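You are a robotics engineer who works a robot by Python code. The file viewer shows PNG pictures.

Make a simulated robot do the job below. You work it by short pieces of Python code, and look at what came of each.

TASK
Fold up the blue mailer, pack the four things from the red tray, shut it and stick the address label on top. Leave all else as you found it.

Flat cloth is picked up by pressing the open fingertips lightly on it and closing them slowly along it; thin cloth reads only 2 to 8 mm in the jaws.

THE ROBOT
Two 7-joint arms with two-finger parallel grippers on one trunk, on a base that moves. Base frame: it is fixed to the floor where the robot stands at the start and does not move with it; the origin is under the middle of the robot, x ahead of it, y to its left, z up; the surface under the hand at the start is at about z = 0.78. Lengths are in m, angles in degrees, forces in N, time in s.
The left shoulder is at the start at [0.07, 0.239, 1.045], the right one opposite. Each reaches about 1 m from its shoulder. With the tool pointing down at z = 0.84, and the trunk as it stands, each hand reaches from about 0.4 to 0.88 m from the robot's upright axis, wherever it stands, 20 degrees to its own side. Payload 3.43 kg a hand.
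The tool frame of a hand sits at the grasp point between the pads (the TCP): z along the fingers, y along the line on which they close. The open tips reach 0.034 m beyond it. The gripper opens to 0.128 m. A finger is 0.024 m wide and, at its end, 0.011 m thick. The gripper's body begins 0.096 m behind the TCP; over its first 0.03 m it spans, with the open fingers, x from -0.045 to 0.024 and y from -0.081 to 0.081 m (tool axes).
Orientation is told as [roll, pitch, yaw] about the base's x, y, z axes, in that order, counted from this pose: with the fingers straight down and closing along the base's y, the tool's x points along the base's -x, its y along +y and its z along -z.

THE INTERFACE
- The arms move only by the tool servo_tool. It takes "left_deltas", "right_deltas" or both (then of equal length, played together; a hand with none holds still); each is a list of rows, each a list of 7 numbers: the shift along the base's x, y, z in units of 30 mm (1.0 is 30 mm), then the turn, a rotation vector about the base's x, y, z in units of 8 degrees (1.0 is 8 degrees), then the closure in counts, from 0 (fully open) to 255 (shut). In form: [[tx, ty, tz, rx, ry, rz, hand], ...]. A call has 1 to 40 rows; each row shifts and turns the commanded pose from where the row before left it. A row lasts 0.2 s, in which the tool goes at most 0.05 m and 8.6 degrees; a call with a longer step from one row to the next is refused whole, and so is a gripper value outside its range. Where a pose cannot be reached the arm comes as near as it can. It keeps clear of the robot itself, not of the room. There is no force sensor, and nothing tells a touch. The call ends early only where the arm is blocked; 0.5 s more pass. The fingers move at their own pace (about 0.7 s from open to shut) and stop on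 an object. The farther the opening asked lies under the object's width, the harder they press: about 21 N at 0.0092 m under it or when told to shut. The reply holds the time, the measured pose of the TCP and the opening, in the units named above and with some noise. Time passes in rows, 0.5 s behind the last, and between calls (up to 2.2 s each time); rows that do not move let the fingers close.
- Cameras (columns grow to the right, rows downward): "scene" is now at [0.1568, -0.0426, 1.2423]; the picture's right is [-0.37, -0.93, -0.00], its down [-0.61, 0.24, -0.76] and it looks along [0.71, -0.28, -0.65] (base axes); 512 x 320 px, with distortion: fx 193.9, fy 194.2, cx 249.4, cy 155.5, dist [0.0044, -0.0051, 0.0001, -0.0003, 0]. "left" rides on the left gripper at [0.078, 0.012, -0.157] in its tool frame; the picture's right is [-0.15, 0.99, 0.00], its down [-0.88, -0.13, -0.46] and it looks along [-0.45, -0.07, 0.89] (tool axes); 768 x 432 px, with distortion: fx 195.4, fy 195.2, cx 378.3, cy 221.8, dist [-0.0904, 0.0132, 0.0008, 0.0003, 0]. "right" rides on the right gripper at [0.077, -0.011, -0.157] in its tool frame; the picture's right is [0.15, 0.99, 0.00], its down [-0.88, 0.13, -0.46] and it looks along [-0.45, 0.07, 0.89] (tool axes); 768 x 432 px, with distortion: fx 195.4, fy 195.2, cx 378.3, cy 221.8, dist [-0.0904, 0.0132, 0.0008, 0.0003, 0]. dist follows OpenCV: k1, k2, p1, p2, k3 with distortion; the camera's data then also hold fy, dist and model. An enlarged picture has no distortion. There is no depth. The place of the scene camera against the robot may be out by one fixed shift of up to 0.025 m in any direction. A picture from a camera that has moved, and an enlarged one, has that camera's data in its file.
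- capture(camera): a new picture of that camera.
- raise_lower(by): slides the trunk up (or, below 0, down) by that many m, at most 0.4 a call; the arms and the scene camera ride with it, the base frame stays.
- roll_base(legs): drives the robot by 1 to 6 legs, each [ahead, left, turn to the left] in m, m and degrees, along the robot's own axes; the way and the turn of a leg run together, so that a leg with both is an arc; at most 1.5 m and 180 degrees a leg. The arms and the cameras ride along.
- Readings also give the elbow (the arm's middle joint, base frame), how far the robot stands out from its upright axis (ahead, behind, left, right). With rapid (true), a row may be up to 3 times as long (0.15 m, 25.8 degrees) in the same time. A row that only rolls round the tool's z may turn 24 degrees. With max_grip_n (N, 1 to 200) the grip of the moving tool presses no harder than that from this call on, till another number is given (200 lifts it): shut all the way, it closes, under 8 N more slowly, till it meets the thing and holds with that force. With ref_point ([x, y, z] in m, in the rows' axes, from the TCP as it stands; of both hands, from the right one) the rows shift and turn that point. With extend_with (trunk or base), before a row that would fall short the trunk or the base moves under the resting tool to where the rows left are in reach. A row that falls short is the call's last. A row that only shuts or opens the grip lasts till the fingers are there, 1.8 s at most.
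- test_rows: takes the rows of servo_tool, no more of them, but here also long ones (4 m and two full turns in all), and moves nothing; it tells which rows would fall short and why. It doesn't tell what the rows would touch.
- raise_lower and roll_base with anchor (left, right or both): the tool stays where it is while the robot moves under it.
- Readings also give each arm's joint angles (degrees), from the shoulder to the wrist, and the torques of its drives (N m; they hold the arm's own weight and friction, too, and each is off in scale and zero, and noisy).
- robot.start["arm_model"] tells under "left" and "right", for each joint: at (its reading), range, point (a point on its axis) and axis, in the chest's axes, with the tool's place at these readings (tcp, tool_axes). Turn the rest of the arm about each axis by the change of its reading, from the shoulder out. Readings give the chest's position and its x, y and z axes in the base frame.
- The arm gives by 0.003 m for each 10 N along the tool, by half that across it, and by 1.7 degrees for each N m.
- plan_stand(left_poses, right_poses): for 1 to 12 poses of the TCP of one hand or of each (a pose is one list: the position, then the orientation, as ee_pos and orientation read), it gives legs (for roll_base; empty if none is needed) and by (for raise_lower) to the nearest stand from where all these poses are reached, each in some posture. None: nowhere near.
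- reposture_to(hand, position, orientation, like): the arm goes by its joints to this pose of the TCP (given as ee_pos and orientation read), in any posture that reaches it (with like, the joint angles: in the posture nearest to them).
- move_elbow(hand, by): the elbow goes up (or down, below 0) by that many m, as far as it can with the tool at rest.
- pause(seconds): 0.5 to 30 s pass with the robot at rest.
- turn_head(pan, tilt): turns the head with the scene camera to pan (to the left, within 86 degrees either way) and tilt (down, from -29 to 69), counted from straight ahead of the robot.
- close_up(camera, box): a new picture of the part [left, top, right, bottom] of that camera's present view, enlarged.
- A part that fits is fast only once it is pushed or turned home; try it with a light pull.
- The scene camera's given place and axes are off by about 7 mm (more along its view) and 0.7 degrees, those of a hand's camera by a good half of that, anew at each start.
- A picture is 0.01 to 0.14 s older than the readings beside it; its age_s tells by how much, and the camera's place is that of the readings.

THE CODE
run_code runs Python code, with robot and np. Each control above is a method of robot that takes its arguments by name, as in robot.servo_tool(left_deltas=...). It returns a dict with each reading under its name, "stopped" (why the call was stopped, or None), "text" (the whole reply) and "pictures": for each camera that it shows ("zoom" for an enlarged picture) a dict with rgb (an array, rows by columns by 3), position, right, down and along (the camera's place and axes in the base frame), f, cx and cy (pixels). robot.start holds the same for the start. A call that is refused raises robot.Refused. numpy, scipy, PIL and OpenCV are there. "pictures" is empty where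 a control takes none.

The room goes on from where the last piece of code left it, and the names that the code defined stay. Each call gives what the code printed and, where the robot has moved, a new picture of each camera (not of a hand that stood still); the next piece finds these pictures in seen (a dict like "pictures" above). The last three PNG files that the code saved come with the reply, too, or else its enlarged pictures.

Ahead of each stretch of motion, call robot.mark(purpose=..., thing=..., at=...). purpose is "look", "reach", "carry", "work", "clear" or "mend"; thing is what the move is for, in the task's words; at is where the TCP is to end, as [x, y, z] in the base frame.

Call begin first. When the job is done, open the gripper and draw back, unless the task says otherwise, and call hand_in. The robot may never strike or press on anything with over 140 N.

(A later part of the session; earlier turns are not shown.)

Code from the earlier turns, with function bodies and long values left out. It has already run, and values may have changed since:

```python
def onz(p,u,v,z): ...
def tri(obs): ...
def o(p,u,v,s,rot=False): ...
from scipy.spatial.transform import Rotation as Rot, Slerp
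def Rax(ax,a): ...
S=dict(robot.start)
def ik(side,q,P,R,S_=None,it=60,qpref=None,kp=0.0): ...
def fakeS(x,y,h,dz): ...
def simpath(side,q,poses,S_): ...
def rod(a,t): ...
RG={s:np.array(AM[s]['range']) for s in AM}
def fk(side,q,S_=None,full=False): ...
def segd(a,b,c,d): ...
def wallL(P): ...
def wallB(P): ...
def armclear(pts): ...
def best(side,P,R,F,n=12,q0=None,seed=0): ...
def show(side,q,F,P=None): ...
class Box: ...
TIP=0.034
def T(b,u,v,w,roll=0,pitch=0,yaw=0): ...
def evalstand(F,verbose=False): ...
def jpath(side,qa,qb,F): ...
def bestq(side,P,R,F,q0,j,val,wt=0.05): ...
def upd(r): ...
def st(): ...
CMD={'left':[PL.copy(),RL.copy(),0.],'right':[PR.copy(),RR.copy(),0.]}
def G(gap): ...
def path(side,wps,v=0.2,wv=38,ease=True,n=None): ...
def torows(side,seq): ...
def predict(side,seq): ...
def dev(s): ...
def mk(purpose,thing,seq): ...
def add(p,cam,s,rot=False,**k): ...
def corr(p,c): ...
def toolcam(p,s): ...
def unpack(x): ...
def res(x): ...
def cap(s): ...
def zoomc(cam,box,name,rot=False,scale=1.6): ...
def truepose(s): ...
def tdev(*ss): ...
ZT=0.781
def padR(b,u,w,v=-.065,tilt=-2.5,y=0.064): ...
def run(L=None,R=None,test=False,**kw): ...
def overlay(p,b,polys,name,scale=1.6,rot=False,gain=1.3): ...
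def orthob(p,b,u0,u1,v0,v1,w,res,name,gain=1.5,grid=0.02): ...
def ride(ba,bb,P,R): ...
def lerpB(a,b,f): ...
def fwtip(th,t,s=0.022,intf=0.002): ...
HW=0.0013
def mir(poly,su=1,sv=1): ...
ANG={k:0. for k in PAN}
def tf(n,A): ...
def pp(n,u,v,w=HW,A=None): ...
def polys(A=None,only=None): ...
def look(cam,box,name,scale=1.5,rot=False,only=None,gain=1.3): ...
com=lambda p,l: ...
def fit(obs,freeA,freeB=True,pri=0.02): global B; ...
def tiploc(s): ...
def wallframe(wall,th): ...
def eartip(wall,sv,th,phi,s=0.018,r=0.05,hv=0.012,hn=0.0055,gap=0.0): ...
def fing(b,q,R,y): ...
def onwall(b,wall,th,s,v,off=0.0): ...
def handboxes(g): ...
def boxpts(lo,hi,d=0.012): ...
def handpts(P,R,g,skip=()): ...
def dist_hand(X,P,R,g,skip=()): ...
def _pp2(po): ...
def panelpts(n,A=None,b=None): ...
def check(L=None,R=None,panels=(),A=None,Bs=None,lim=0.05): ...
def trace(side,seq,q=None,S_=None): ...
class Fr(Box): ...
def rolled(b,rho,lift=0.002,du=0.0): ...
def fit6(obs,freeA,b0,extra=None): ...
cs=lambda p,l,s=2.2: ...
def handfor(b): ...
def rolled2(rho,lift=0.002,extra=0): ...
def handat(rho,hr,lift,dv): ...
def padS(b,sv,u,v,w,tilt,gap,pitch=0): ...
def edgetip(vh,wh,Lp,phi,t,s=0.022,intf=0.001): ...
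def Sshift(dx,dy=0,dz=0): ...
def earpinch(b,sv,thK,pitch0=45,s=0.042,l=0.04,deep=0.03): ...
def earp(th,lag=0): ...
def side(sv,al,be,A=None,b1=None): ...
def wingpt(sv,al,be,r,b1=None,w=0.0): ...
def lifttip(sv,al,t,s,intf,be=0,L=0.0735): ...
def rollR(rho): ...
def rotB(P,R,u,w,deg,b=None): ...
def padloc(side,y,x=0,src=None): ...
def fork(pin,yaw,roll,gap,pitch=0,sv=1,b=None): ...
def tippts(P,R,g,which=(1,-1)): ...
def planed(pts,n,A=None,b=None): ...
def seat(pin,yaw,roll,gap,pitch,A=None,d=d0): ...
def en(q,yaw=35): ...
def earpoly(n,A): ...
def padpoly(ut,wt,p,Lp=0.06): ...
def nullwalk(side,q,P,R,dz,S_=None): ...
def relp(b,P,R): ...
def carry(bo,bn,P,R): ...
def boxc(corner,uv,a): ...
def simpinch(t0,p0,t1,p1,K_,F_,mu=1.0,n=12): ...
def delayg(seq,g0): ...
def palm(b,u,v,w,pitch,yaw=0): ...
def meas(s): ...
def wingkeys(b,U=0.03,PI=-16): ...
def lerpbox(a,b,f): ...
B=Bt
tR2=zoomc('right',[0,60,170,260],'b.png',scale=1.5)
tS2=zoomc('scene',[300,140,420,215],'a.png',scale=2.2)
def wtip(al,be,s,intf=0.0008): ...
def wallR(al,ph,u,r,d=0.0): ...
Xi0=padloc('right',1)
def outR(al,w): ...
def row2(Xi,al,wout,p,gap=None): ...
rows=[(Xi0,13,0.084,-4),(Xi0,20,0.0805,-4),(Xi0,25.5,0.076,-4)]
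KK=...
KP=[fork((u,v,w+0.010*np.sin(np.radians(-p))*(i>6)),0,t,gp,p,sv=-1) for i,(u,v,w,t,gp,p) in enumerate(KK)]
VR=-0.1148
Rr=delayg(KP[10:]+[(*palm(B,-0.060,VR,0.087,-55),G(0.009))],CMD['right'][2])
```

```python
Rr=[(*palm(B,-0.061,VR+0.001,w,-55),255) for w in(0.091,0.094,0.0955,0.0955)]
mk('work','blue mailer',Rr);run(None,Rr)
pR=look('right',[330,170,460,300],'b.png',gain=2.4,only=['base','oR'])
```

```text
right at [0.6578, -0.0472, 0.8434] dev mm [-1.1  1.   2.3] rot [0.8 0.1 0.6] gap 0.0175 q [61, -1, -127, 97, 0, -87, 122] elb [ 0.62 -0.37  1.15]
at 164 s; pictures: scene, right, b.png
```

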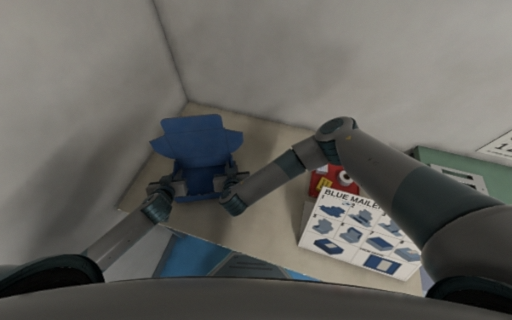

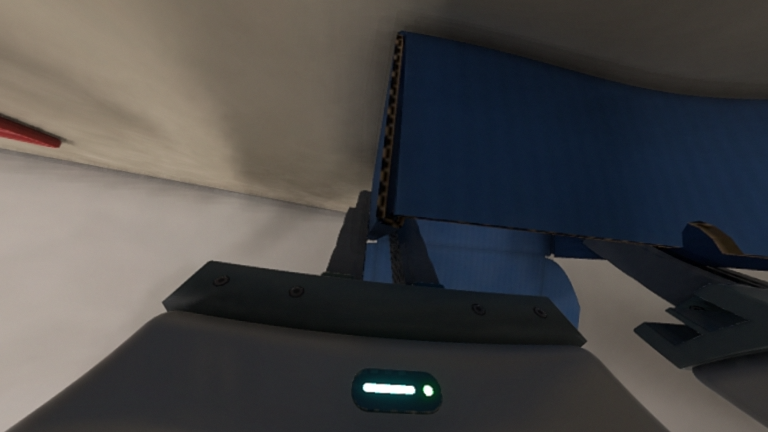

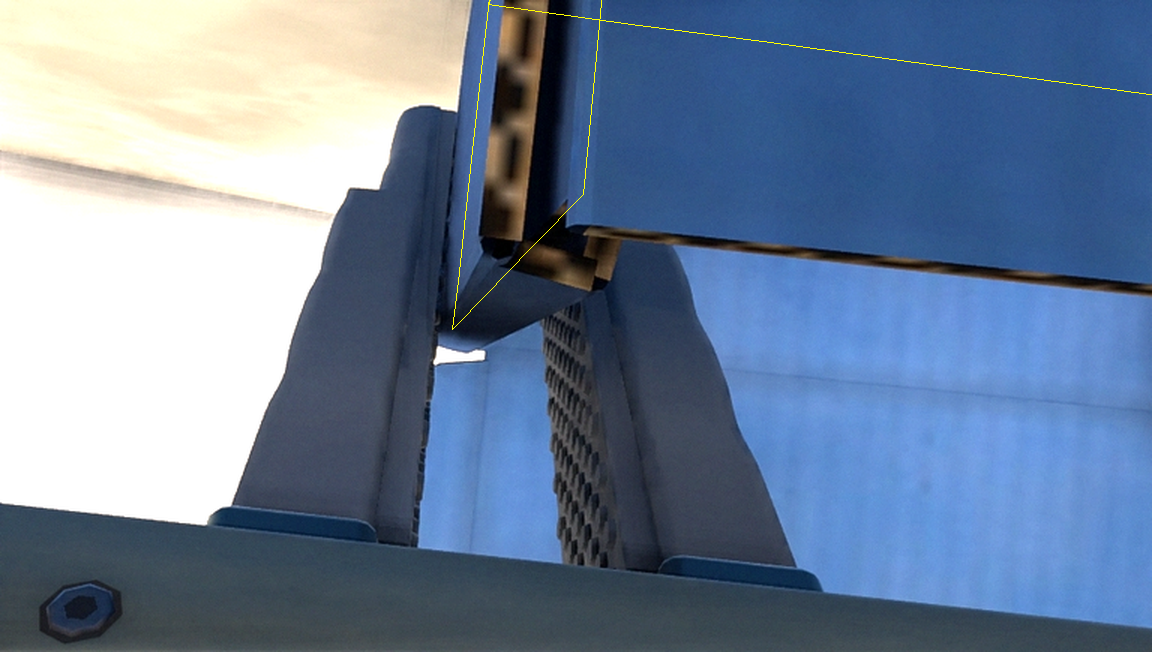

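```python
t0=tiploc('right');print(t0)
Rr=[(*T(B,t0[0],t0[1]-dv,t0[2]-dw,ro,-55,0),255) for dv,dw,ro in((0.002,0.001,1),(0.005,0.002,2.3),(0.0075,0.003,3.2),(0.008,0.003,3.5))]
mk('work','blue mailer',Rr);run(None,Rr)
print(S['left_ee_pos'],CMD['left'][0],S['left_finger_gap'])
pR=look('right',[330,170,460,300],'b.png',gain=2.4,only=['base','oR'])
pS=look('scene',[215,155,250,190],'a.png',scale=2.2,gain=3.2,only=['F'])
```

```text
[ 0.0593 -0.1138  0.0406]
right at [0.6598, -0.0532, 0.8402] dev mm [-2.   3.7  2.1] rot [0.4 0.2 0.4] gap 0.0117 q [61, 1, -127, 98, -2, -85, 124] elb [ 0.62 -0.38  1.15]
[0.5873, 0.1669, 0.8256] [0.58805109 0.16984294 0.8268085 ] 0.0092
at 165 s; pictures: scene, right, b.png, a.png
```

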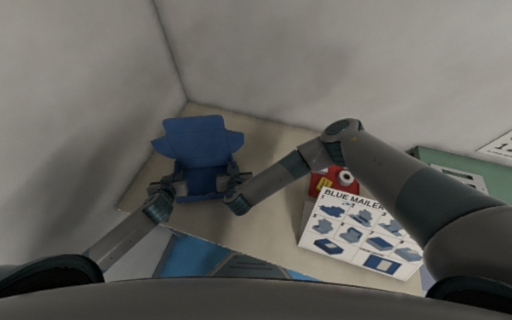

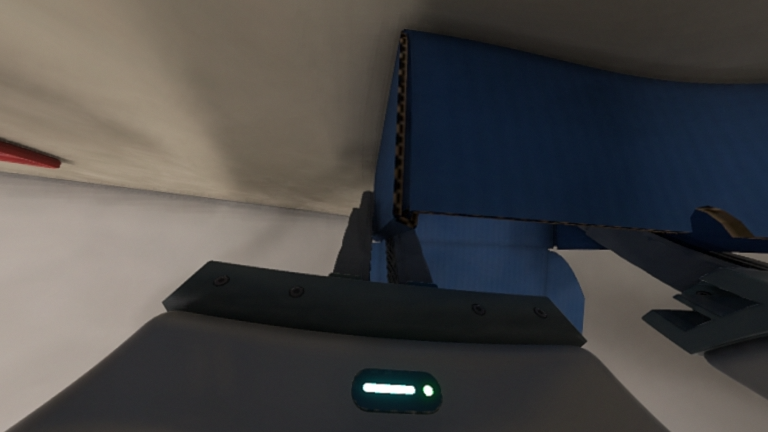

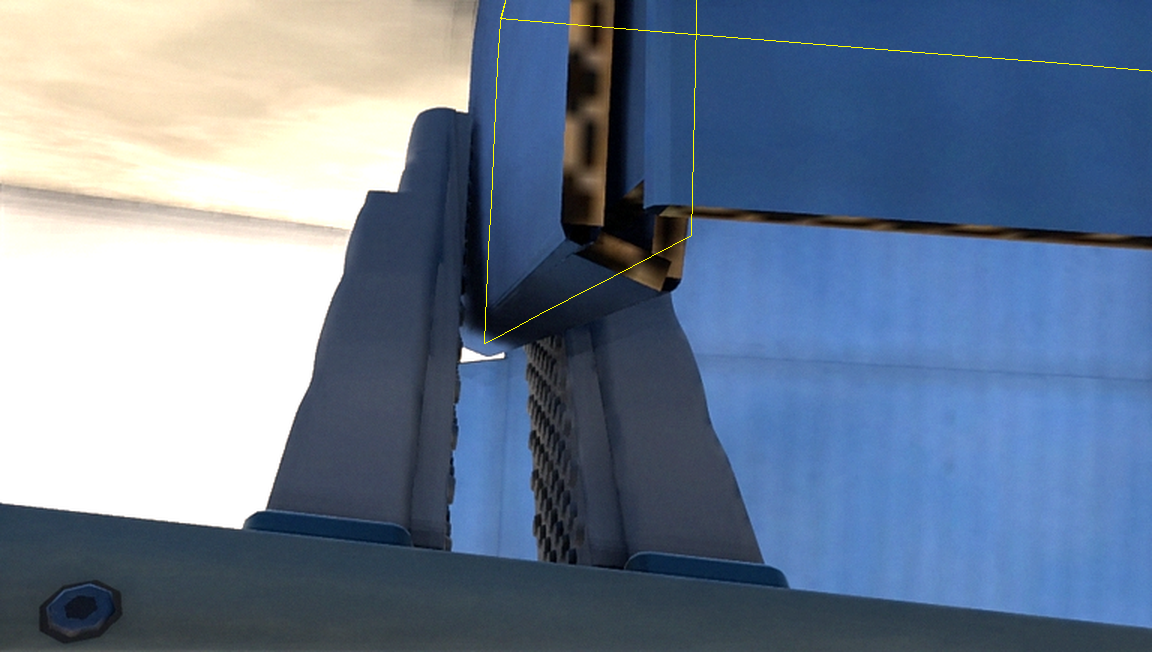

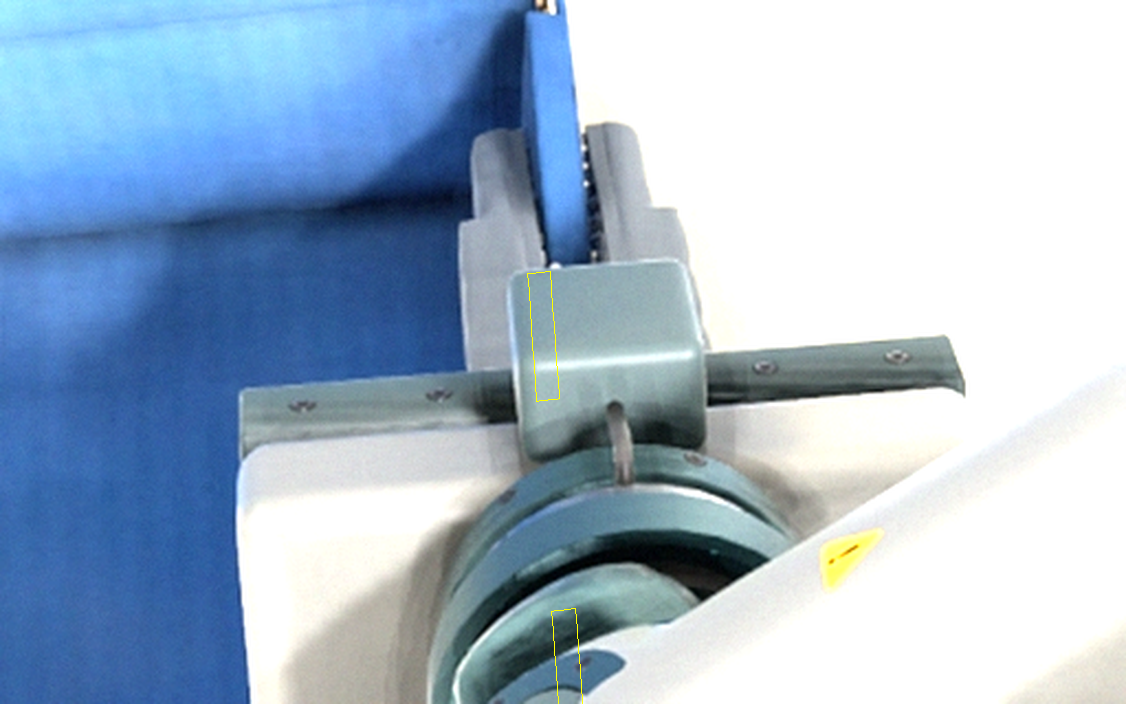

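```python
t1=tiploc('right');print(t1)
Rr=[(*T(B,t1[0],t1[1]+dv,t1[2],ro,-55,0),255) for dv,ro in((0.0005,2.2),(0.001,0.8),(0.002,0),(0.003,-0.3))]
run(None,Rr)
print(S['left_ee_pos'],CMD['left'][0],S['left_finger_gap'])
pR=look('right',[330,170,460,300],'b.png',gain=2.4,only=['base','oR'])
```

```text
[ 0.0593 -0.1218  0.0376]
right at [0.6576, -0.0521, 0.8407] dev mm [-2.8  0.7  2.6] rot [1.  0.3 0.4] gap 0.0096 q [61, -1, -127, 97, 0, -87, 122] elb [ 0.62 -0.37  1.15]
[0.5875, 0.1678, 0.8269] [0.58805109 0.16984294 0.8268085 ] 0.0092
at 166 s; pictures: scene, right, b.png
```

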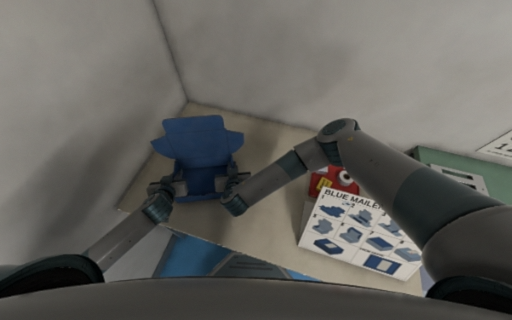

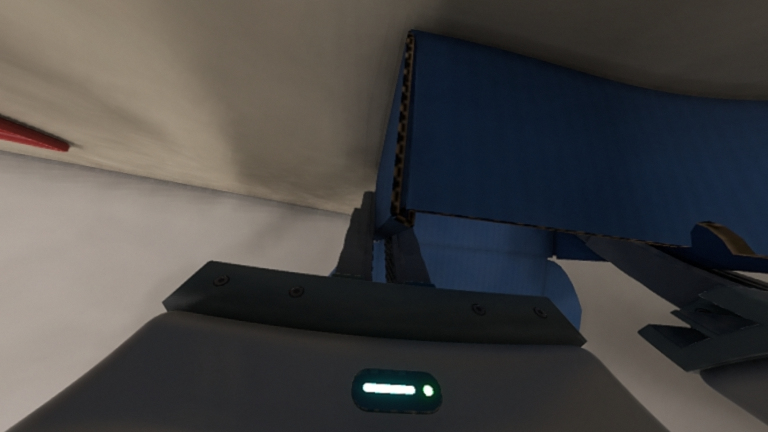

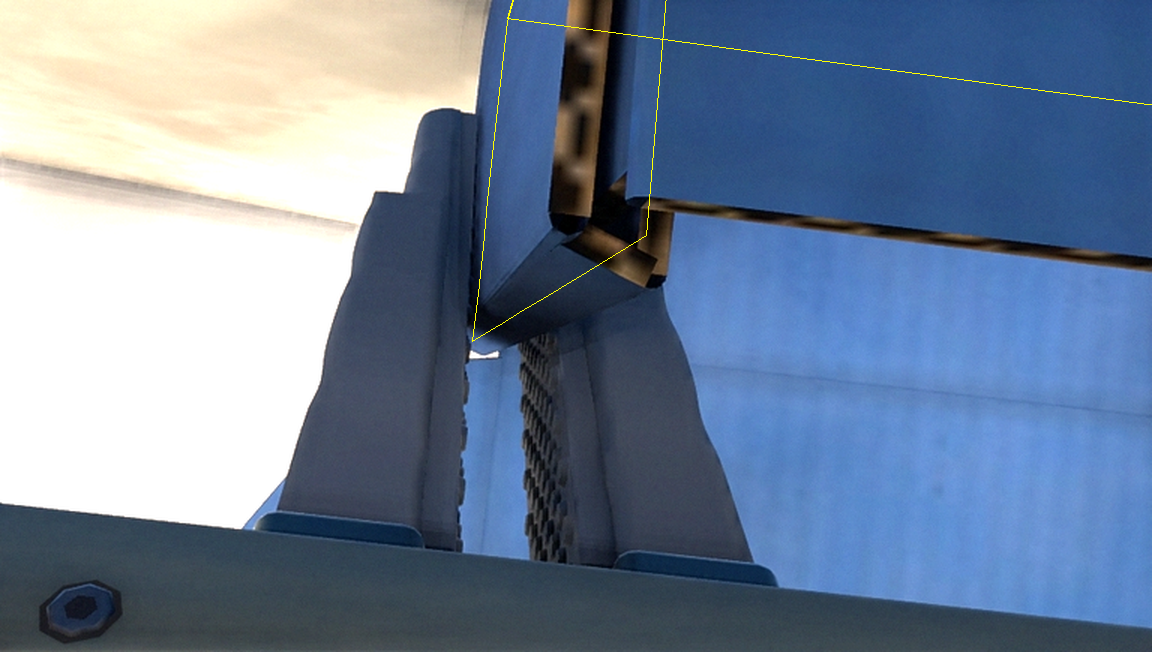

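```python
VR=-0.1175
Rr=[(*palm(B,-0.060,VR,w,p),255) for w,p in((0.088,-55),(0.079,-55),(0.070,-55),(0.063,-55),(0.058,-55.3),(0.054,-56.5),(0.052,-57.3))]
if run(None,Rr,test=True):
    mk('work','blue mailer',Rr);run(None,Rr);print(S['right_joint torques'])
    Pm,Rm=meas('right');print(B.loc(Pm+Rm@np.array([0.024,0,-0.096])),B.loc(Pm+Rm[:,2]*TIP))
    print(np.round(armclear(fk('right',np.array(S['right_joint angles']),S,True)[2]),3))
    pR=look('right',[365,235,435,295],'b.png',gain=2.5,only=['base'])
```

```text
pred right [  57.   -2. -129.   89.   -4.  -84.  124.] elb [ 0.6  -0.36  1.12] min wall,card [0.419 0.029] err 0.0
7 rows: every row is in reach
right at [0.6604, -0.0491, 0.8177] dev mm [-1.8  1.8 16.4] rot [-0.8  3.5  0.3] gap 0.0094 q [57, 0, -124, 92, -2, -83, 118] elb [ 0.6  -0.38  1.12]
[3.18, 1.1, -1.98, -3.19, 2.69, 2.13, 0.08]
[-0.05899764 -0.11587612  0.07418882] [ 0.05997892 -0.11491924  0.01657232]
[0.418 0.027]
at 168 s; pictures: scene, right, b.png
```

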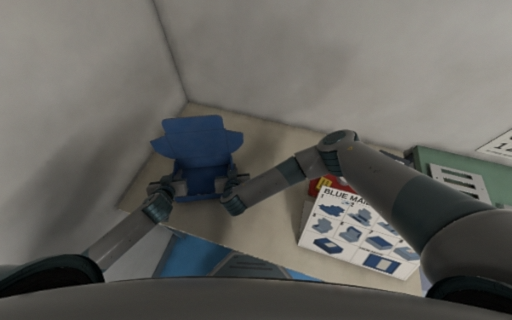

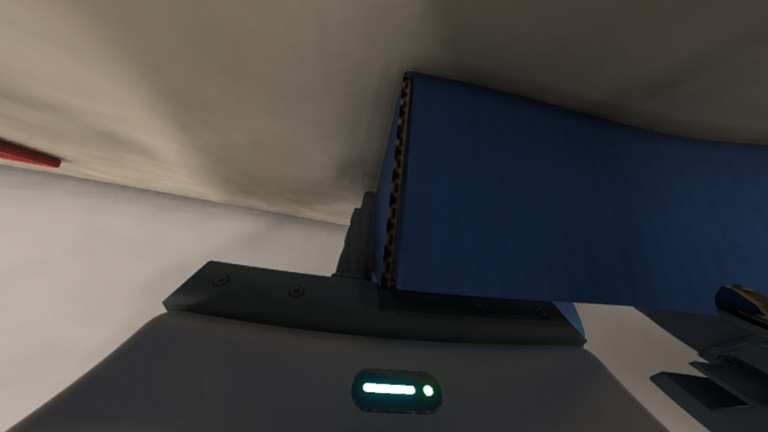

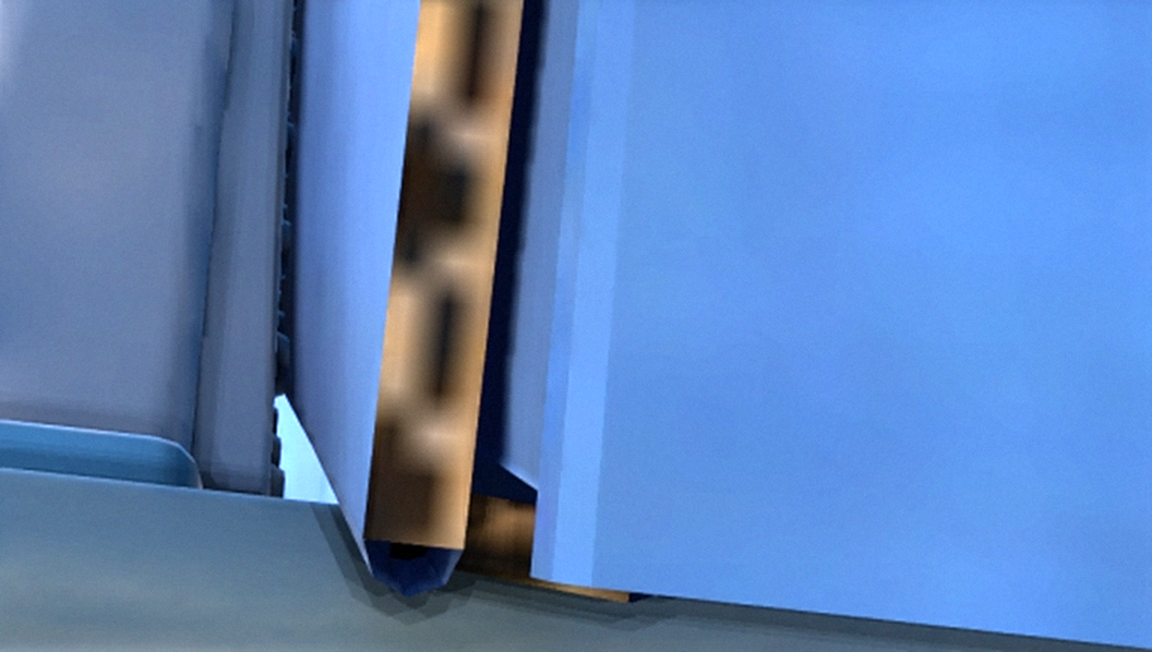

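```python
Rr=[(*palm(B,-0.060,v,w,p),g) for v,w,p,g in((-0.117,0.060,-56,255),(-0.116,0.071,-55,255),(-0.115,0.078,-54,G(0.016)),(-0.115,0.086,-52,G(0.026)),(-0.115,0.094,-50,G(0.026)))]
mk('clear','blue mailer',Rr);run(None,Rr)
print(np.round(armclear(fk('right',np.array(S['right_joint angles']),S,True)[2]),3))
pR=look('right',[330,170,460,300],'b.png',gain=2.4,only=['base'])
pS=look('scene',[170,150,260,225],'a.png',scale=2.2,gain=2.2,only=['base'])
```

```text
right at [0.657, -0.0494, 0.8328] dev mm [0.1 0.7 1.1] rot [0.3 0.2 0.3] gap 0.0261 q [59, 1, -122, 96, 3, -84, 116] elb [ 0.61 -0.38  1.14]
[0.414 0.042]
at 169 s; pictures: scene, right, b.png, a.png
```

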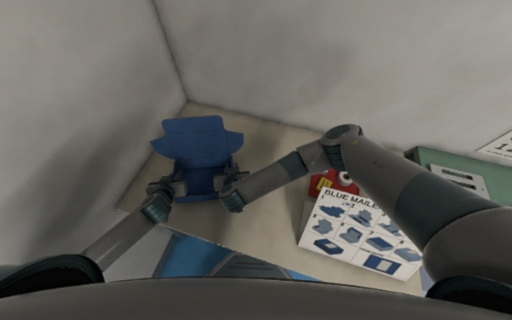

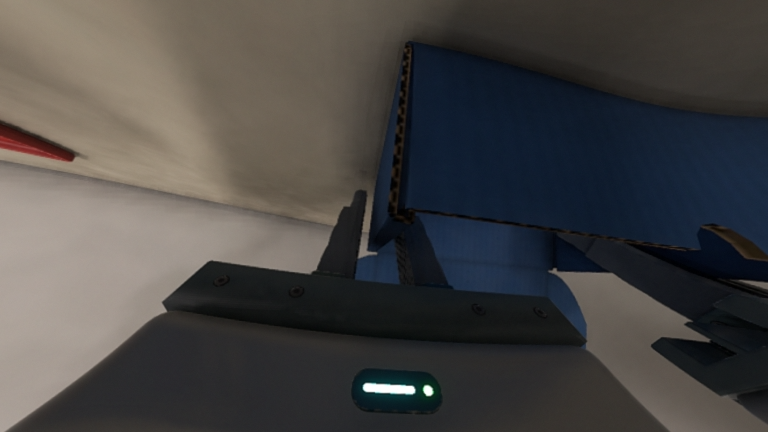

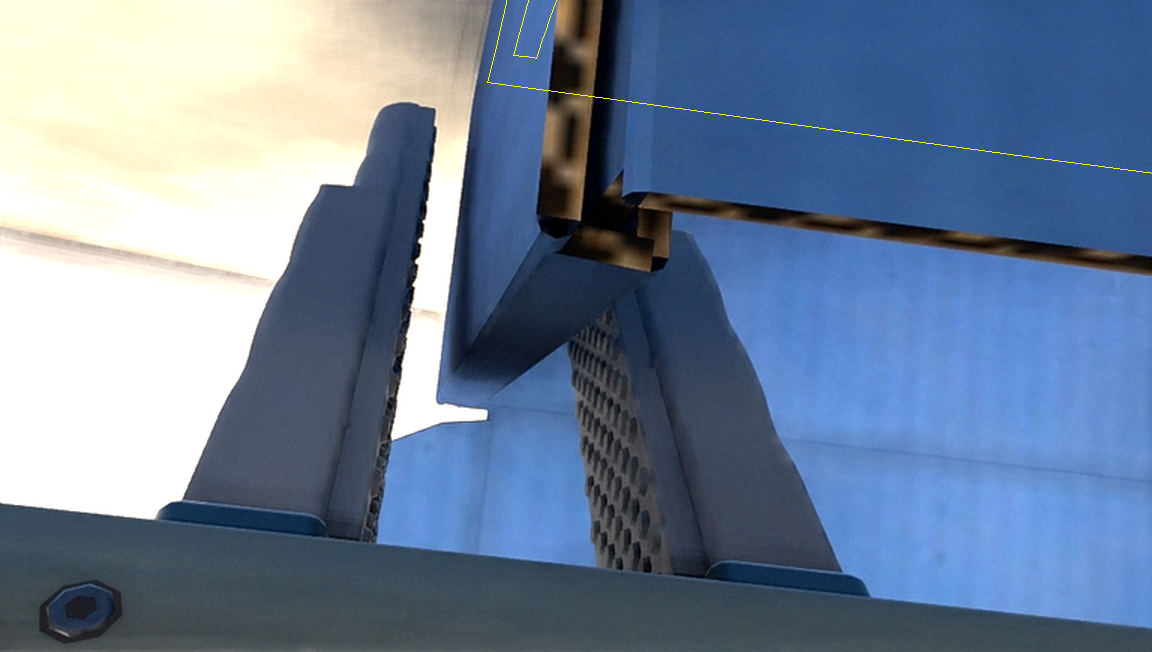

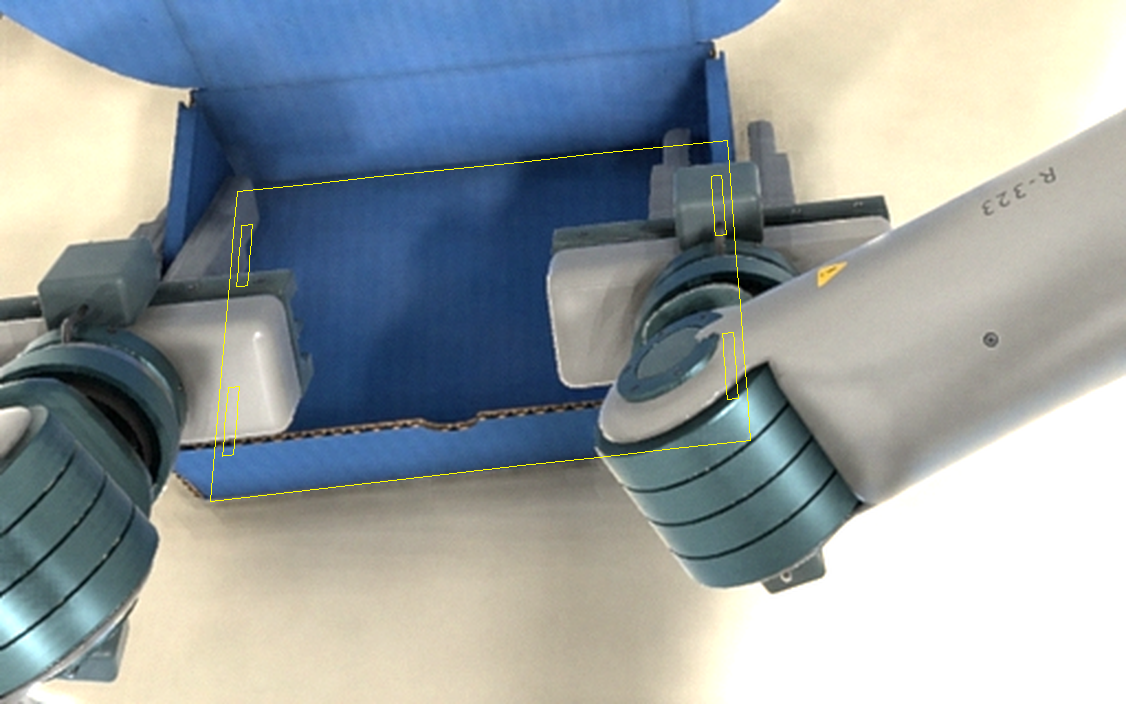

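```python
ANG.update(oR=90,sR=84,iR=96,eFR=90,eKR=90,K=82.3,F=84.5,lid=0,dL=0,dR=0,tuck=0)
def lidfr(b,psi,K_=None):
    K_=np.radians(K_ or ANG['K']);H=b.P(0.0765+0.073*np.cos(K_),0,HW+0.073*np.sin(K_));o_=b.P(0,0,0)
    eu,ev,ew=b.P(1,0,0)-o_,b.P(0,1,0)-o_,b.P(0,0,1)-o_;p=np.radians(psi)
    return H,eu*np.cos(p)+ew*np.sin(p),-eu*np.sin(p)+ew*np.cos(p),ev
def flap(b,sv,psi,ga,tau,s=0.10,d=0.036,off=0.0):
    H,es,en_,ev=lidfr(b,psi);g=np.radians(ga);t=np.radians(tau);ed=sv*ev*np.cos(g)+en_*np.sin(g)
    z=-(es*np.cos(t)+ed*np.sin(t));x=ed*np.cos(t)-es*np.sin(t);R=np.array([x,np.cross(z,x),z]).T
    return H+s*es+sv*0.106*ev+d*ed-z*TIP+R[:,1]*off,R
def tuckp(b,psi,th,r=0.028,v=-0.03):
    H,es,en_,ev=lidfr(b,psi);t=np.radians(th);et=es*np.cos(t)+en_*np.sin(t)
    z=-et;x=-ev;R=np.array([x,np.cross(z,x),z]).T
    return H+0.1505*es+r*et+v*ev-z*TIP,R
def evalseq(side_,q,poses,S_=None,verbose=True):
    S_=S_ or S;p,R=fk(side_,q,S_);out=[]
    for P1,R1 in poses:
        n=max(1,int(max(np.linalg.norm(P1-p)/0.04,np.degrees(Rot.from_matrix(R1@R.T).magnitude())/8)));rv=Rot.from_matrix(R1@R.T).as_rotvec();cl=[]
        for k in range(1,n+1):
            q,ep,er,pts=ik(side_,q,p+(P1-p)*k/n,Rot.from_rotvec(rv*k/n).as_matrix()@R,S_);cl.append(armclear(pts))
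        X=handpts(P1,R1,200)
        if verbose: print('  ',side_[0],q.round().astype(int),'elb',pts[3].round(2),'wr',pts[5].round(2),'clr',np.min(cl,0).round(2),'hand wall %.2f tab %.2f'%(min(wallL(X),wallB(X)),X[:,2].min()-ZT),'err %.3f %.0f'%(ep,er))
        p,R=P1,R1
    return q
for Bt in [Box(0.70,-0.03,0),Box(0.72,-0.02,10)]:
    print(Bt.c[:2],Bt.a);tau=18
    evalseq('left',np.array(S['left_joint angles']),[carry(B,Bt,*CMD['left'][:2]),flap(Bt,1,83,0,tau),flap(Bt,1,86,45,tau),flap(Bt,1,88,94,tau),flap(Bt,1,120,94,tau),flap(Bt,1,148,94,tau-6)])
    evalseq('right',np.array([80,0,-120,95,70,-52,92.]),[T(Bt,0,0,0.05,0,0,0),T(Bt,0,0,0.3,0,0,45),tuckp(Bt,83,0),tuckp(Bt,90,68),flap(Bt,-1,86,0,tau),flap(Bt,-1,86,45,tau),flap(Bt,-1,88,94,tau),flap(Bt,-1,120,94,tau),flap(Bt,-1,148,94,tau-6)])
```

```text
[ 0.7  -0.03] 0
   l [ 10  33 -41 102  -4 -47  48] elb [0.25 0.25 1.01] wr [0.55 0.09 0.97] clr [0.06 0.39] hand wall 0.17 tab 0.02 err 0.000 0
   l [ 71  35 -79  67  95 -83 -69] elb [0.51 0.29 1.26] wr [0.83 0.2  1.21] clr [-0.06  0.41] hand wall 0.02 tab 0.17 err 0.000 0
   l [ 68  46 -81  95  79 -70  -5] elb [0.45 0.35 1.26] wr [0.73 0.16 1.22] clr [-0.05  0.53] hand wall 0.09 tab 0.17 err 0.000 0
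   l [ 65  42 -81 107  56 -81  61] elb [0.47 0.33 1.24] wr [0.68 0.07 1.22] clr [-0.05  0.43] hand wall 0.18 tab 0.17 err 0.000 0
   l [ 46  51 -85 126   2 -70  85] elb [0.36 0.37 1.17] wr [0.5  0.07 1.1 ] clr [-0.06  0.38] hand wall 0.19 tab 0.13 err 0.000 0
   l [ 27  50 -86 116 -44 -63 105] elb [0.29 0.35 1.1 ] wr [0.43 0.07 0.97] clr [-0.05  0.38] hand wall 0.20 tab 0.05 err 0.000 0
   r [  78   -5 -118   71   87  -60   89] elb [ 0.66 -0.32  1.27] wr [ 0.7  -0.03  1.1 ] clr [0.32 0.2 ] hand wall 0.27 tab 0.05 err 0.000 0
   r [  99    0 -106   87  100  -75   47] elb [ 0.68 -0.36  1.43] wr [ 0.7  -0.03  1.35] clr [0.32 0.23] hand wall 0.23 tab 0.30 err 0.000 0
   r [  89    0 -103   59  103  -81  -24] elb [ 0.68 -0.35  1.36] wr [ 0.84 -0.06  1.3 ] clr [0.32 0.29] hand wall 0.10 tab 0.25 err 0.000 0
   r [  92  -16 -136  104   34 -100   59] elb [ 0.64 -0.25  1.36] wr [ 0.51 -0.06  1.12] clr [0.34 0.24] hand wall 0.24 tab 0.21 err 0.000 0
   r [  95   21 -125   87  111  -42  -28] elb [ 0.69 -0.51  1.39] wr [ 0.81 -0.26  1.21] clr [0.38 0.23] hand wall 0.11 tab 0.17 err 0.000 0
   r [ 108    8 -145  101   86  -25   57] elb [ 0.68 -0.43  1.48] wr [ 0.73 -0.22  1.22] clr [0.5  0.24] hand wall 0.17 tab 0.17 err 0.000 0
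   r [ 106   -3 -140   99   82  -44  117] elb [ 0.67 -0.35  1.47] wr [ 0.68 -0.13  1.22] clr [0.42 0.24] hand wall 0.24 tab 0.17 err 0.000 0
   r [  96  -17 -147  113   43  -79  166] elb [ 0.64 -0.25  1.39] wr [ 0.5  -0.13  1.1 ] clr [0.42 0.19] hand wall 0.29 tab 0.13 err 0.000 0
   r [  70  -14 -147  101   21 -112  160] elb [ 0.62 -0.27  1.21] wr [ 0.43 -0.13  0.97] clr [0.44 0.11] hand wall 0.32 tab 0.05 err 0.000 0
[ 0.72 -0.02] 10
   l [  8  28 -37 102 -11 -54  53] elb [0.25 0.22 0.99] wr [0.55 0.07 0.97] clr [0.07 0.37] hand wall 0.17 tab 0.02 err 0.000 0
   l [ 65  38 -69  70  89 -85 -60] elb [0.48 0.31 1.23] wr [0.81 0.22 1.21] clr [-0.05  0.39] hand wall -0.00 tab 0.17 err 0.000 0
   l [ 60  47 -70  97  72 -75   3] elb [0.43 0.36 1.23] wr [0.71 0.17 1.22] clr [-0.06  0.53] hand wall 0.09 tab 0.17 err 0.000 0
   l [ 57  40 -69 107  52 -89  66] elb [0.45 0.32 1.2 ] wr [0.68 0.07 1.22] clr [-0.05  0.44] hand wall 0.17 tab 0.17 err 0.000 0
   l [ 40  47 -78 126   0 -81  86] elb [0.36 0.34 1.13] wr [0.51 0.04 1.1 ] clr [-0.04  0.36] hand wall 0.20 tab 0.13 err 0.000 0
   l [ 25  44 -83 115 -42 -74 103] elb [0.3  0.32 1.08] wr [0.44 0.03 0.97] clr [-0.03  0.34] hand wall 0.21 tab 0.05 err 0.000 0
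   r [  78   -8 -119   65   90  -60   74] elb [ 0.66 -0.31  1.27] wr [ 0.72 -0.02  1.1 ] clr [0.3  0.21] hand wall 0.24 tab 0.05 err 0.000 0
   r [  99   -1 -107   81  102  -75   33] elb [ 0.68 -0.35  1.43] wr [ 0.72 -0.02  1.35] clr [0.3  0.24] hand wall 0.21 tab 0.30 err 0.000 0
   r [  88   -9 -103   42  104  -84  -42] elb [ 0.66 -0.29  1.35] wr [ 0.86 -0.03  1.3 ] clr [0.3  0.28] hand wall 0.08 tab 0.25 err 0.000 0
   r [  91  -11 -135  105   22  -93   51] elb [ 0.66 -0.29  1.36] wr [ 0.54 -0.08  1.12] clr [0.31 0.22] hand wall 0.22 tab 0.21 err 0.000 0
   r [  91   14 -121   70  121  -51  -50] elb [ 0.69 -0.47  1.37] wr [ 0.87 -0.22  1.21] clr [0.4  0.22] hand wall 0.06 tab 0.17 err 0.000 0
   r [ 106    6 -144   89  111  -25   21] elb [ 0.68 -0.41  1.47] wr [ 0.78 -0.2   1.22] clr [0.48 0.28] hand wall 0.12 tab 0.17 err 0.000 0
   r [ 109   -8 -147   92   92  -33   99] elb [ 0.66 -0.31  1.49] wr [ 0.72 -0.12  1.22] clr [0.41 0.28] hand wall 0.20 tab 0.17 err 0.000 0
   r [  96  -11 -147  111   32  -74  156] elb [ 0.66 -0.29  1.39] wr [ 0.54 -0.15  1.1 ] clr [0.42 0.17] hand wall 0.25 tab 0.13 err 0.000 0
   r [  72   -8 -147  102    7 -104  152] elb [ 0.64 -0.32  1.22] wr [ 0.47 -0.17  0.97] clr [0.46 0.08] hand wall 0.27 tab 0.05 err 0.000 0
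at 169 s; pictures: none, as the robot has not moved
```

```python
def ikc(side_,q,P,R,S_,it=12,marg=19):
    q=np.array(q,float);rg=RG[side_]
    for k in range(it):
        p,Rt,pts,axs=fk(side_,q,S_,True);e=np.r_[P-p,0.25*Rot.from_matrix(R@Rt.T).as_rotvec()]
        J=np.vstack([np.cross(axs,p-pts).T,0.25*axs.T]);Jp=J.T@np.linalg.inv(J@J.T+1e-4*np.eye(6))
        g=np.maximum(0,rg[:,0]+marg-q)-np.maximum(0,q-rg[:,1]+marg)
        dq=np.degrees(Jp@e)+(np.eye(7)-Jp@J)@g*0.25*(k<it-3);dq*=min(1,15/(np.abs(dq).max()+1e-9));q=np.clip(q+dq,rg[:,0],rg[:,1])
    p,Rt,pts,axs=fk(side_,q,S_,True)
    return q,np.linalg.norm(P-p),np.degrees(Rot.from_matrix(R@Rt.T).magnitude()),pts
def evalseq(side_,q,poses,S_=None,verbose=True):
    S_=S_ or S;p,R=fk(side_,q,S_);W=[];rg=RG[side_]
    for P1,R1 in poses:
        n=max(1,int(max(np.linalg.norm(P1-p)/0.07,np.degrees(Rot.from_matrix(R1@R.T).magnitude())/15)));rv=Rot.from_matrix(R1@R.T).as_rotvec();cl=[]
        for k in range(1,n+1):
            q,ep,er,pts=ikc(side_,q,p+(P1-p)*k/n,Rot.from_rotvec(rv*k/n).as_matrix()@R,S_,it=8);cl.append((*armclear(pts),np.minimum(q-rg[:,0],rg[:,1]-q).min(),-ep))
        W.append(np.min(cl,0))
        if verbose: X=handpts(P1,R1,200);print('  ',side_[0],q.round().astype(int),'elb',pts[3].round(2),'wr',pts[5].round(2),'clr',W[-1].round(2),'hand wall %.2f tab %.2f'%(min(wallL(X),wallB(X)),X[:,2].min()-ZT))
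        p,R=P1,R1
    return q,np.min(W,0)
def lidkeys(Bt,tau=18):
    KL_=[flap(Bt,1,86,0,tau),flap(Bt,1,86,45,tau),flap(Bt,1,90,94,tau),flap(Bt,1,120,94,tau),flap(Bt,1,148,94,tau-6)]
    KR_=[T(Bt,0,0,0.05,0,0,0),T(Bt,0,0,0.3,0,0,45),tuckp(Bt,83,0),tuckp(Bt,90,68),flap(Bt,-1,86,0,tau),flap(Bt,-1,86,45,tau),flap(Bt,-1,90,94,tau),flap(Bt,-1,120,94,tau),flap(Bt,-1,148,94,tau-6)]
    return KL_,KR_
import time;t_=time.time()
for (bx,by,bh) in [(0.13,-0.36,8),(0.10,-0.36,20),(0.12,-0.42,25),(0.05,-0.33,15)]:
  F_=fakeS(bx,by,bh,0.33)
  for Bt in [Box(0.68,-0.06,0),Box(0.68,-0.05,15),Box(0.62,-0.05,15),Box(0.72,-0.08,-10)]:
    KL_,KR_=lidkeys(Bt)
    ql=ikc('left',np.array(S['left_joint angles']),*carry(B,Bt,*CMD['left'][:2]),F_,it=30)[0]
    qr=ikc('right',np.array([80,0,-120,95,70,-52,92.]),*KR_[0],F_,it=30)[0]
    a=evalseq('left',ql,KL_,F_,False)[1];b=evalseq('right',qr,KR_,F_,False)[1]
    print((bx,by,bh),Bt.c[:2],Bt.a,'L',a.round(3),'R',b.round(3))
print(time.time()-t_)
```

```text
(0.13, -0.36, 8) [ 0.68 -0.06] 0 L [ 0.035  0.349 23.341 -0.   ] R [ 0.349  0.063  0.    -0.056]
(0.13, -0.36, 8) [ 0.68 -0.05] 15 L [ 0.046  0.291 18.478 -0.   ] R [ 0.334  0.036  0.    -0.089]
(0.13, -0.36, 8) [ 0.62 -0.05] 15 L [ 0.029  0.31  11.174 -0.   ] R [ 0.333  0.047  0.    -0.047]
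(0.13, -0.36, 8) [ 0.72 -0.08] -10 L [ 0.042  0.362 26.841 -0.   ] R [ 0.365  0.077  0.    -0.342]
(0.1, -0.36, 20) [ 0.68 -0.06] 0 L [ 6.10e-02  3.49e-01  1.50e+01 -8.00e-03] R [ 0.349  0.093  4.372 -0.   ]
(0.1, -0.36, 20) [ 0.68 -0.05] 15 L [ 0.083  0.291 30.18  -0.   ] R [ 0.325  0.05   2.077 -0.01 ]
(0.1, -0.36, 20) [ 0.62 -0.05] 15 L [ 0.061  0.31  21.414 -0.   ] R [ 0.323  0.068  2.052 -0.   ]
(0.1, -0.36, 20) [ 0.72 -0.08] -10 L [ 0.074  0.362 15.248 -0.055] R [ 0.365  0.097  7.054 -0.   ]
(0.12, -0.42, 25) [ 0.68 -0.06] 0 L [ 0.11   0.166  0.    -0.416] R [ 0.349  0.087  6.571 -0.   ]
(0.12, -0.42, 25) [ 0.68 -0.05] 15 L [ 0.088  0.291 22.127 -0.   ] R [ 0.327  0.051  2.866 -0.016]
(0.12, -0.42, 25) [ 0.62 -0.05] 15 L [ 0.094  0.31  25.229 -0.   ] R [ 0.323  0.07   3.006 -0.   ]
(0.12, -0.42, 25) [ 0.72 -0.08] -10 L [ 0.145  0.203  0.    -0.426] R [ 0.365  0.09   7.791 -0.   ]
(0.05, -0.33, 15) [ 0.68 -0.06] 0 L [ 0.088  0.262  0.    -0.381] R [ 0.301  0.123  0.    -0.28 ]
(0.05, -0.33, 15) [ 0.68 -0.05] 15 L [ 0.074  0.291 31.7   -0.   ] R [ 0.334  0.054  1.85  -0.045]
(0.05, -0.33, 15) [ 0.62 -0.05] 15 L [ 0.052  0.31  24.256 -0.   ] R [ 0.297  0.115  0.    -0.273]
(0.05, -0.33, 15) [ 0.72 -0.08] -10 L [ 0.13   0.228  0.    -0.43 ] R [ 0.31   0.118  0.    -0.334]
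4.898888349533081
at 169 s; pictures: none, as the robot has not moved
```

```python
np.set_printoptions(suppress=True,linewidth=200)
F_=fakeS(0.10,-0.36,20,0.33);Bt=Box(0.66,-0.06,8)
KL_,KR_=lidkeys(Bt)
ql=ikc('left',np.array(S['left_joint angles']),*carry(B,Bt,*CMD['left'][:2]),F_,it=30)[0]
evalseq('left',ql,KL_,F_)
for q_ in ([80,0,-120,95,70,-52,92.],[60,30,-85,95,70,-52,92.]):
    qr=ikc('right',np.array(q_),*KR_[0],F_,it=30)[0]
    evalseq('right',qr,KR_,F_);print()
```

```text
l [ 75  23 -84  45  99 -82 -83] elb [0.41 0.15 1.27] wr [0.74 0.18 1.21] clr [ 0.08  0.38 33.19 -0.  ] hand wall 0.05 tab 0.17
   l [ 74  36 -88  76  87 -67 -18] elb [0.34 0.22 1.28] wr [0.66 0.13 1.22] clr [ 0.09  0.48 42.08 -0.  ] hand wall 0.13 tab 0.17
   l [ 74  36 -91  94  61 -70  56] elb [0.34 0.22 1.27] wr [0.61 0.03 1.21] clr [ 0.08  0.38 44.51 -0.  ] hand wall 0.21 tab 0.17
   l [ 56  47 -91 115   9 -61  83] elb [0.23 0.25 1.2 ] wr [0.45 0.01 1.1 ] clr [ 0.07  0.33 28.9  -0.  ] hand wall 0.24 tab 0.13
   l [ 35  46 -87 107 -39 -55 106] elb [0.16 0.22 1.11] wr [0.38 0.   0.97] clr [ 0.1   0.32 36.68 -0.  ] hand wall 0.25 tab 0.05
   r [  76   -6 -116   58   91  -62   78] elb [ 0.61 -0.35  1.26] wr [ 0.66 -0.06  1.1 ] clr [ 0.35  0.17 17.31 -0.  ] hand wall 0.30 tab 0.05
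   r [  97    1 -106   75  101  -77   39] elb [ 0.64 -0.39  1.42] wr [ 0.66 -0.06  1.35] clr [ 0.35  0.23 20.31 -0.  ] hand wall 0.26 tab 0.30
   r [  87   -5 -102   38  104  -85  -36] elb [ 0.62 -0.35  1.35] wr [ 0.8  -0.07  1.3 ] clr [ 0.35  0.27 18.15 -0.  ] hand wall 0.13 tab 0.25
   r [  90  -11 -134   97   31  -95   52] elb [ 0.61 -0.32  1.35] wr [ 0.48 -0.12  1.12] clr [ 0.37  0.19 12.45 -0.  ] hand wall 0.27 tab 0.21
   r [  90   22 -117   76  112  -50  -34] elb [ 0.68 -0.55  1.36] wr [ 0.8  -0.27  1.21] clr [ 0.46  0.19 18.85 -0.  ] hand wall 0.12 tab 0.17
   r [ 100   16 -133   92   91  -37   43] elb [ 0.67 -0.51  1.43] wr [ 0.71 -0.24  1.22] clr [ 0.53  0.22 14.13 -0.  ] hand wall 0.18 tab 0.17
   r [  98    6 -129   92   77  -55  109] elb [ 0.66 -0.43  1.42] wr [ 0.64 -0.16  1.21] clr [ 0.45  0.22 14.03 -0.  ] hand wall 0.26 tab 0.17
   r [  90   -5 -138  106   39  -82  151] elb [ 0.63 -0.36  1.35] wr [ 0.48 -0.18  1.1 ] clr [ 0.49  0.14  8.5  -0.  ] hand wall 0.31 tab 0.13
   r [  72  -10 -144   96   20 -106  156] elb [ 0.58 -0.34  1.22] wr [ 0.41 -0.2   0.97] clr [ 0.51  0.07  3.06 -0.  ] hand wall 0.33 tab 0.05

   r [ 67  -3 -97  58  73 -73  76] elb [ 0.6  -0.38  1.21] wr [ 0.66 -0.06  1.1 ] clr [ 0.35  0.12 20.   -0.  ] hand wall 0.30 tab 0.05
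   r [ 87   2 -90  75  87 -90  40] elb [ 0.65 -0.4   1.36] wr [ 0.66 -0.06  1.35] clr [ 0.35  0.18 22.9  -0.  ] hand wall 0.26 tab 0.30
   r [ 83  -4 -89  38  91 -90 -35] elb [ 0.62 -0.35  1.33] wr [ 0.8  -0.07  1.3 ] clr [ 0.35  0.26 18.54 -0.  ] hand wall 0.13 tab 0.25
   r [  83   -5 -124   97   22 -101   41] elb [ 0.62 -0.36  1.3 ] wr [ 0.48 -0.12  1.12] clr [ 0.37  0.17 14.41 -0.  ] hand wall 0.27 tab 0.21
   r [  84   24 -107   76  103  -56  -31] elb [ 0.68 -0.56  1.32] wr [ 0.8  -0.27  1.21] clr [ 0.46  0.17 28.87 -0.  ] hand wall 0.12 tab 0.17
   r [  91   22 -117   92   81  -50   42] elb [ 0.68 -0.55  1.37] wr [ 0.71 -0.24  1.22] clr [ 0.53  0.22 30.11 -0.  ] hand wall 0.18 tab 0.17
   r [  90   11 -116   92   70  -67  105] elb [ 0.67 -0.46  1.36] wr [ 0.64 -0.16  1.21] clr [ 0.45  0.21 29.29 -0.  ] hand wall 0.26 tab 0.17
   r [  84    1 -129  106   34  -89  142] elb [ 0.64 -0.4   1.31] wr [ 0.48 -0.18  1.1 ] clr [ 0.49  0.13 17.58 -0.  ] hand wall 0.31 tab 0.13
   r [  69   -7 -140   96   15 -107  151] elb [ 0.59 -0.36  1.2 ] wr [ 0.41 -0.2   0.97] clr [ 0.51  0.06  7.23 -0.  ] hand wall 0.33 tab 0.05
at 169 s; pictures: none, as the robot has not moved
```

```python
sS=lambda u,v:o(tS2,u,v,2.2);sR_=lambda u,v:o(tR2,u,v,1.5)
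for a,b in[((157,284),(470,347)),((256,300),(44,270)),((159,193),(593,514)),((253,206),(283,480)),((142,311),(586,297)),((237,327),(258,224))]:
    print(tri([sS(*a),sR_(*b)]))
print('needles back-left top',tri([sS(207,347),sR_(197,164)]))
```

```text
(array([ 0.73114685, -0.40637801,  0.81244711]), [0.0005554150222391941, 0.000555415022239459])
(array([ 0.73180881, -0.45057648,  0.81209876]), [0.00045615093980522843, 0.0004561509398054081])
(array([ 0.78131531, -0.40682407,  0.81166419]), [0.000561200643058567, 0.0005612006430587171])
(array([ 0.78151617, -0.44999488,  0.81234227]), [0.0011070352893826486, 0.0011070352893825562])
(array([ 0.7312795 , -0.40684673,  0.78560743]), [0.0005675973720012677, 0.0005675973720011381])
(array([ 0.7322236 , -0.45081066,  0.78419582]), [0.0005339987646711647, 0.0005339987646713168])
needles back-left top (array([ 0.70787089, -0.43123538,  0.80390895]), [0.0004955229014938868, 0.0004955229014938512])
at 169 s; pictures: none, as the robot has not moved
```

```python
for z in(0.812,0.818):
    print('KING',z,[onz(*sS(*a),z)[:2].round(4).tolist() for a in[(428,174),(540,197),(543,268),(427,242)]])
print('KING bottom',[onz(*sS(*a),0.785)[:2].round(4).tolist() for a in[(404,273),(517,297)]])
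print('needles',[onz(*sS(*a),0.804)[:2].round(4).tolist() for a in[(207,347),(302,398),(157,441)]],onz(*sS(144,457),0.785))
print('roll',[onz(*sS(*a),0.819)[:2].round(4).tolist() for a in[(436,345),(368,335),(503,358),(430,287),(442,404)]])
print('label',[onz(*sS(*a),0.855)[:2].round(4).tolist() for a in[(798,153),(980,222),(949,434),(755,353)]])
print('tray',[onz(*sS(*a),0.793)[:2].round(4).tolist() for a in[(145,117),(556,220),(80,512)]])
lb=zoomc('scene',[360,140,420,195],'a.png',scale=2.2)
```

```text
KING 0.812 [[0.817, -0.531], [0.814, -0.5817], [0.7748, -0.5795], [0.7787, -0.5283]]
KING 0.818 [[0.8127, -0.5284], [0.8098, -0.5786], [0.7709, -0.5765], [0.7747, -0.5257]]
KING bottom [[0.777, -0.5283], [0.7741, -0.5796]]
needles [[0.7084, -0.4312], [0.6909, -0.4726], [0.6574, -0.4099]] [ 0.65781654 -0.40939406  0.785     ]
roll [[0.7207, -0.526], [0.7199, -0.4968], [0.7198, -0.5545], [0.7502, -0.5252], [0.6918, -0.5268]]
label [[0.8296, -0.6751], [0.8073, -0.7467], [0.6984, -0.7124], [0.7215, -0.6409]]
tray [[0.8379, -0.404], [0.8157, -0.5975], [0.6224, -0.3805]]
at 169 s; pictures: a.png
```

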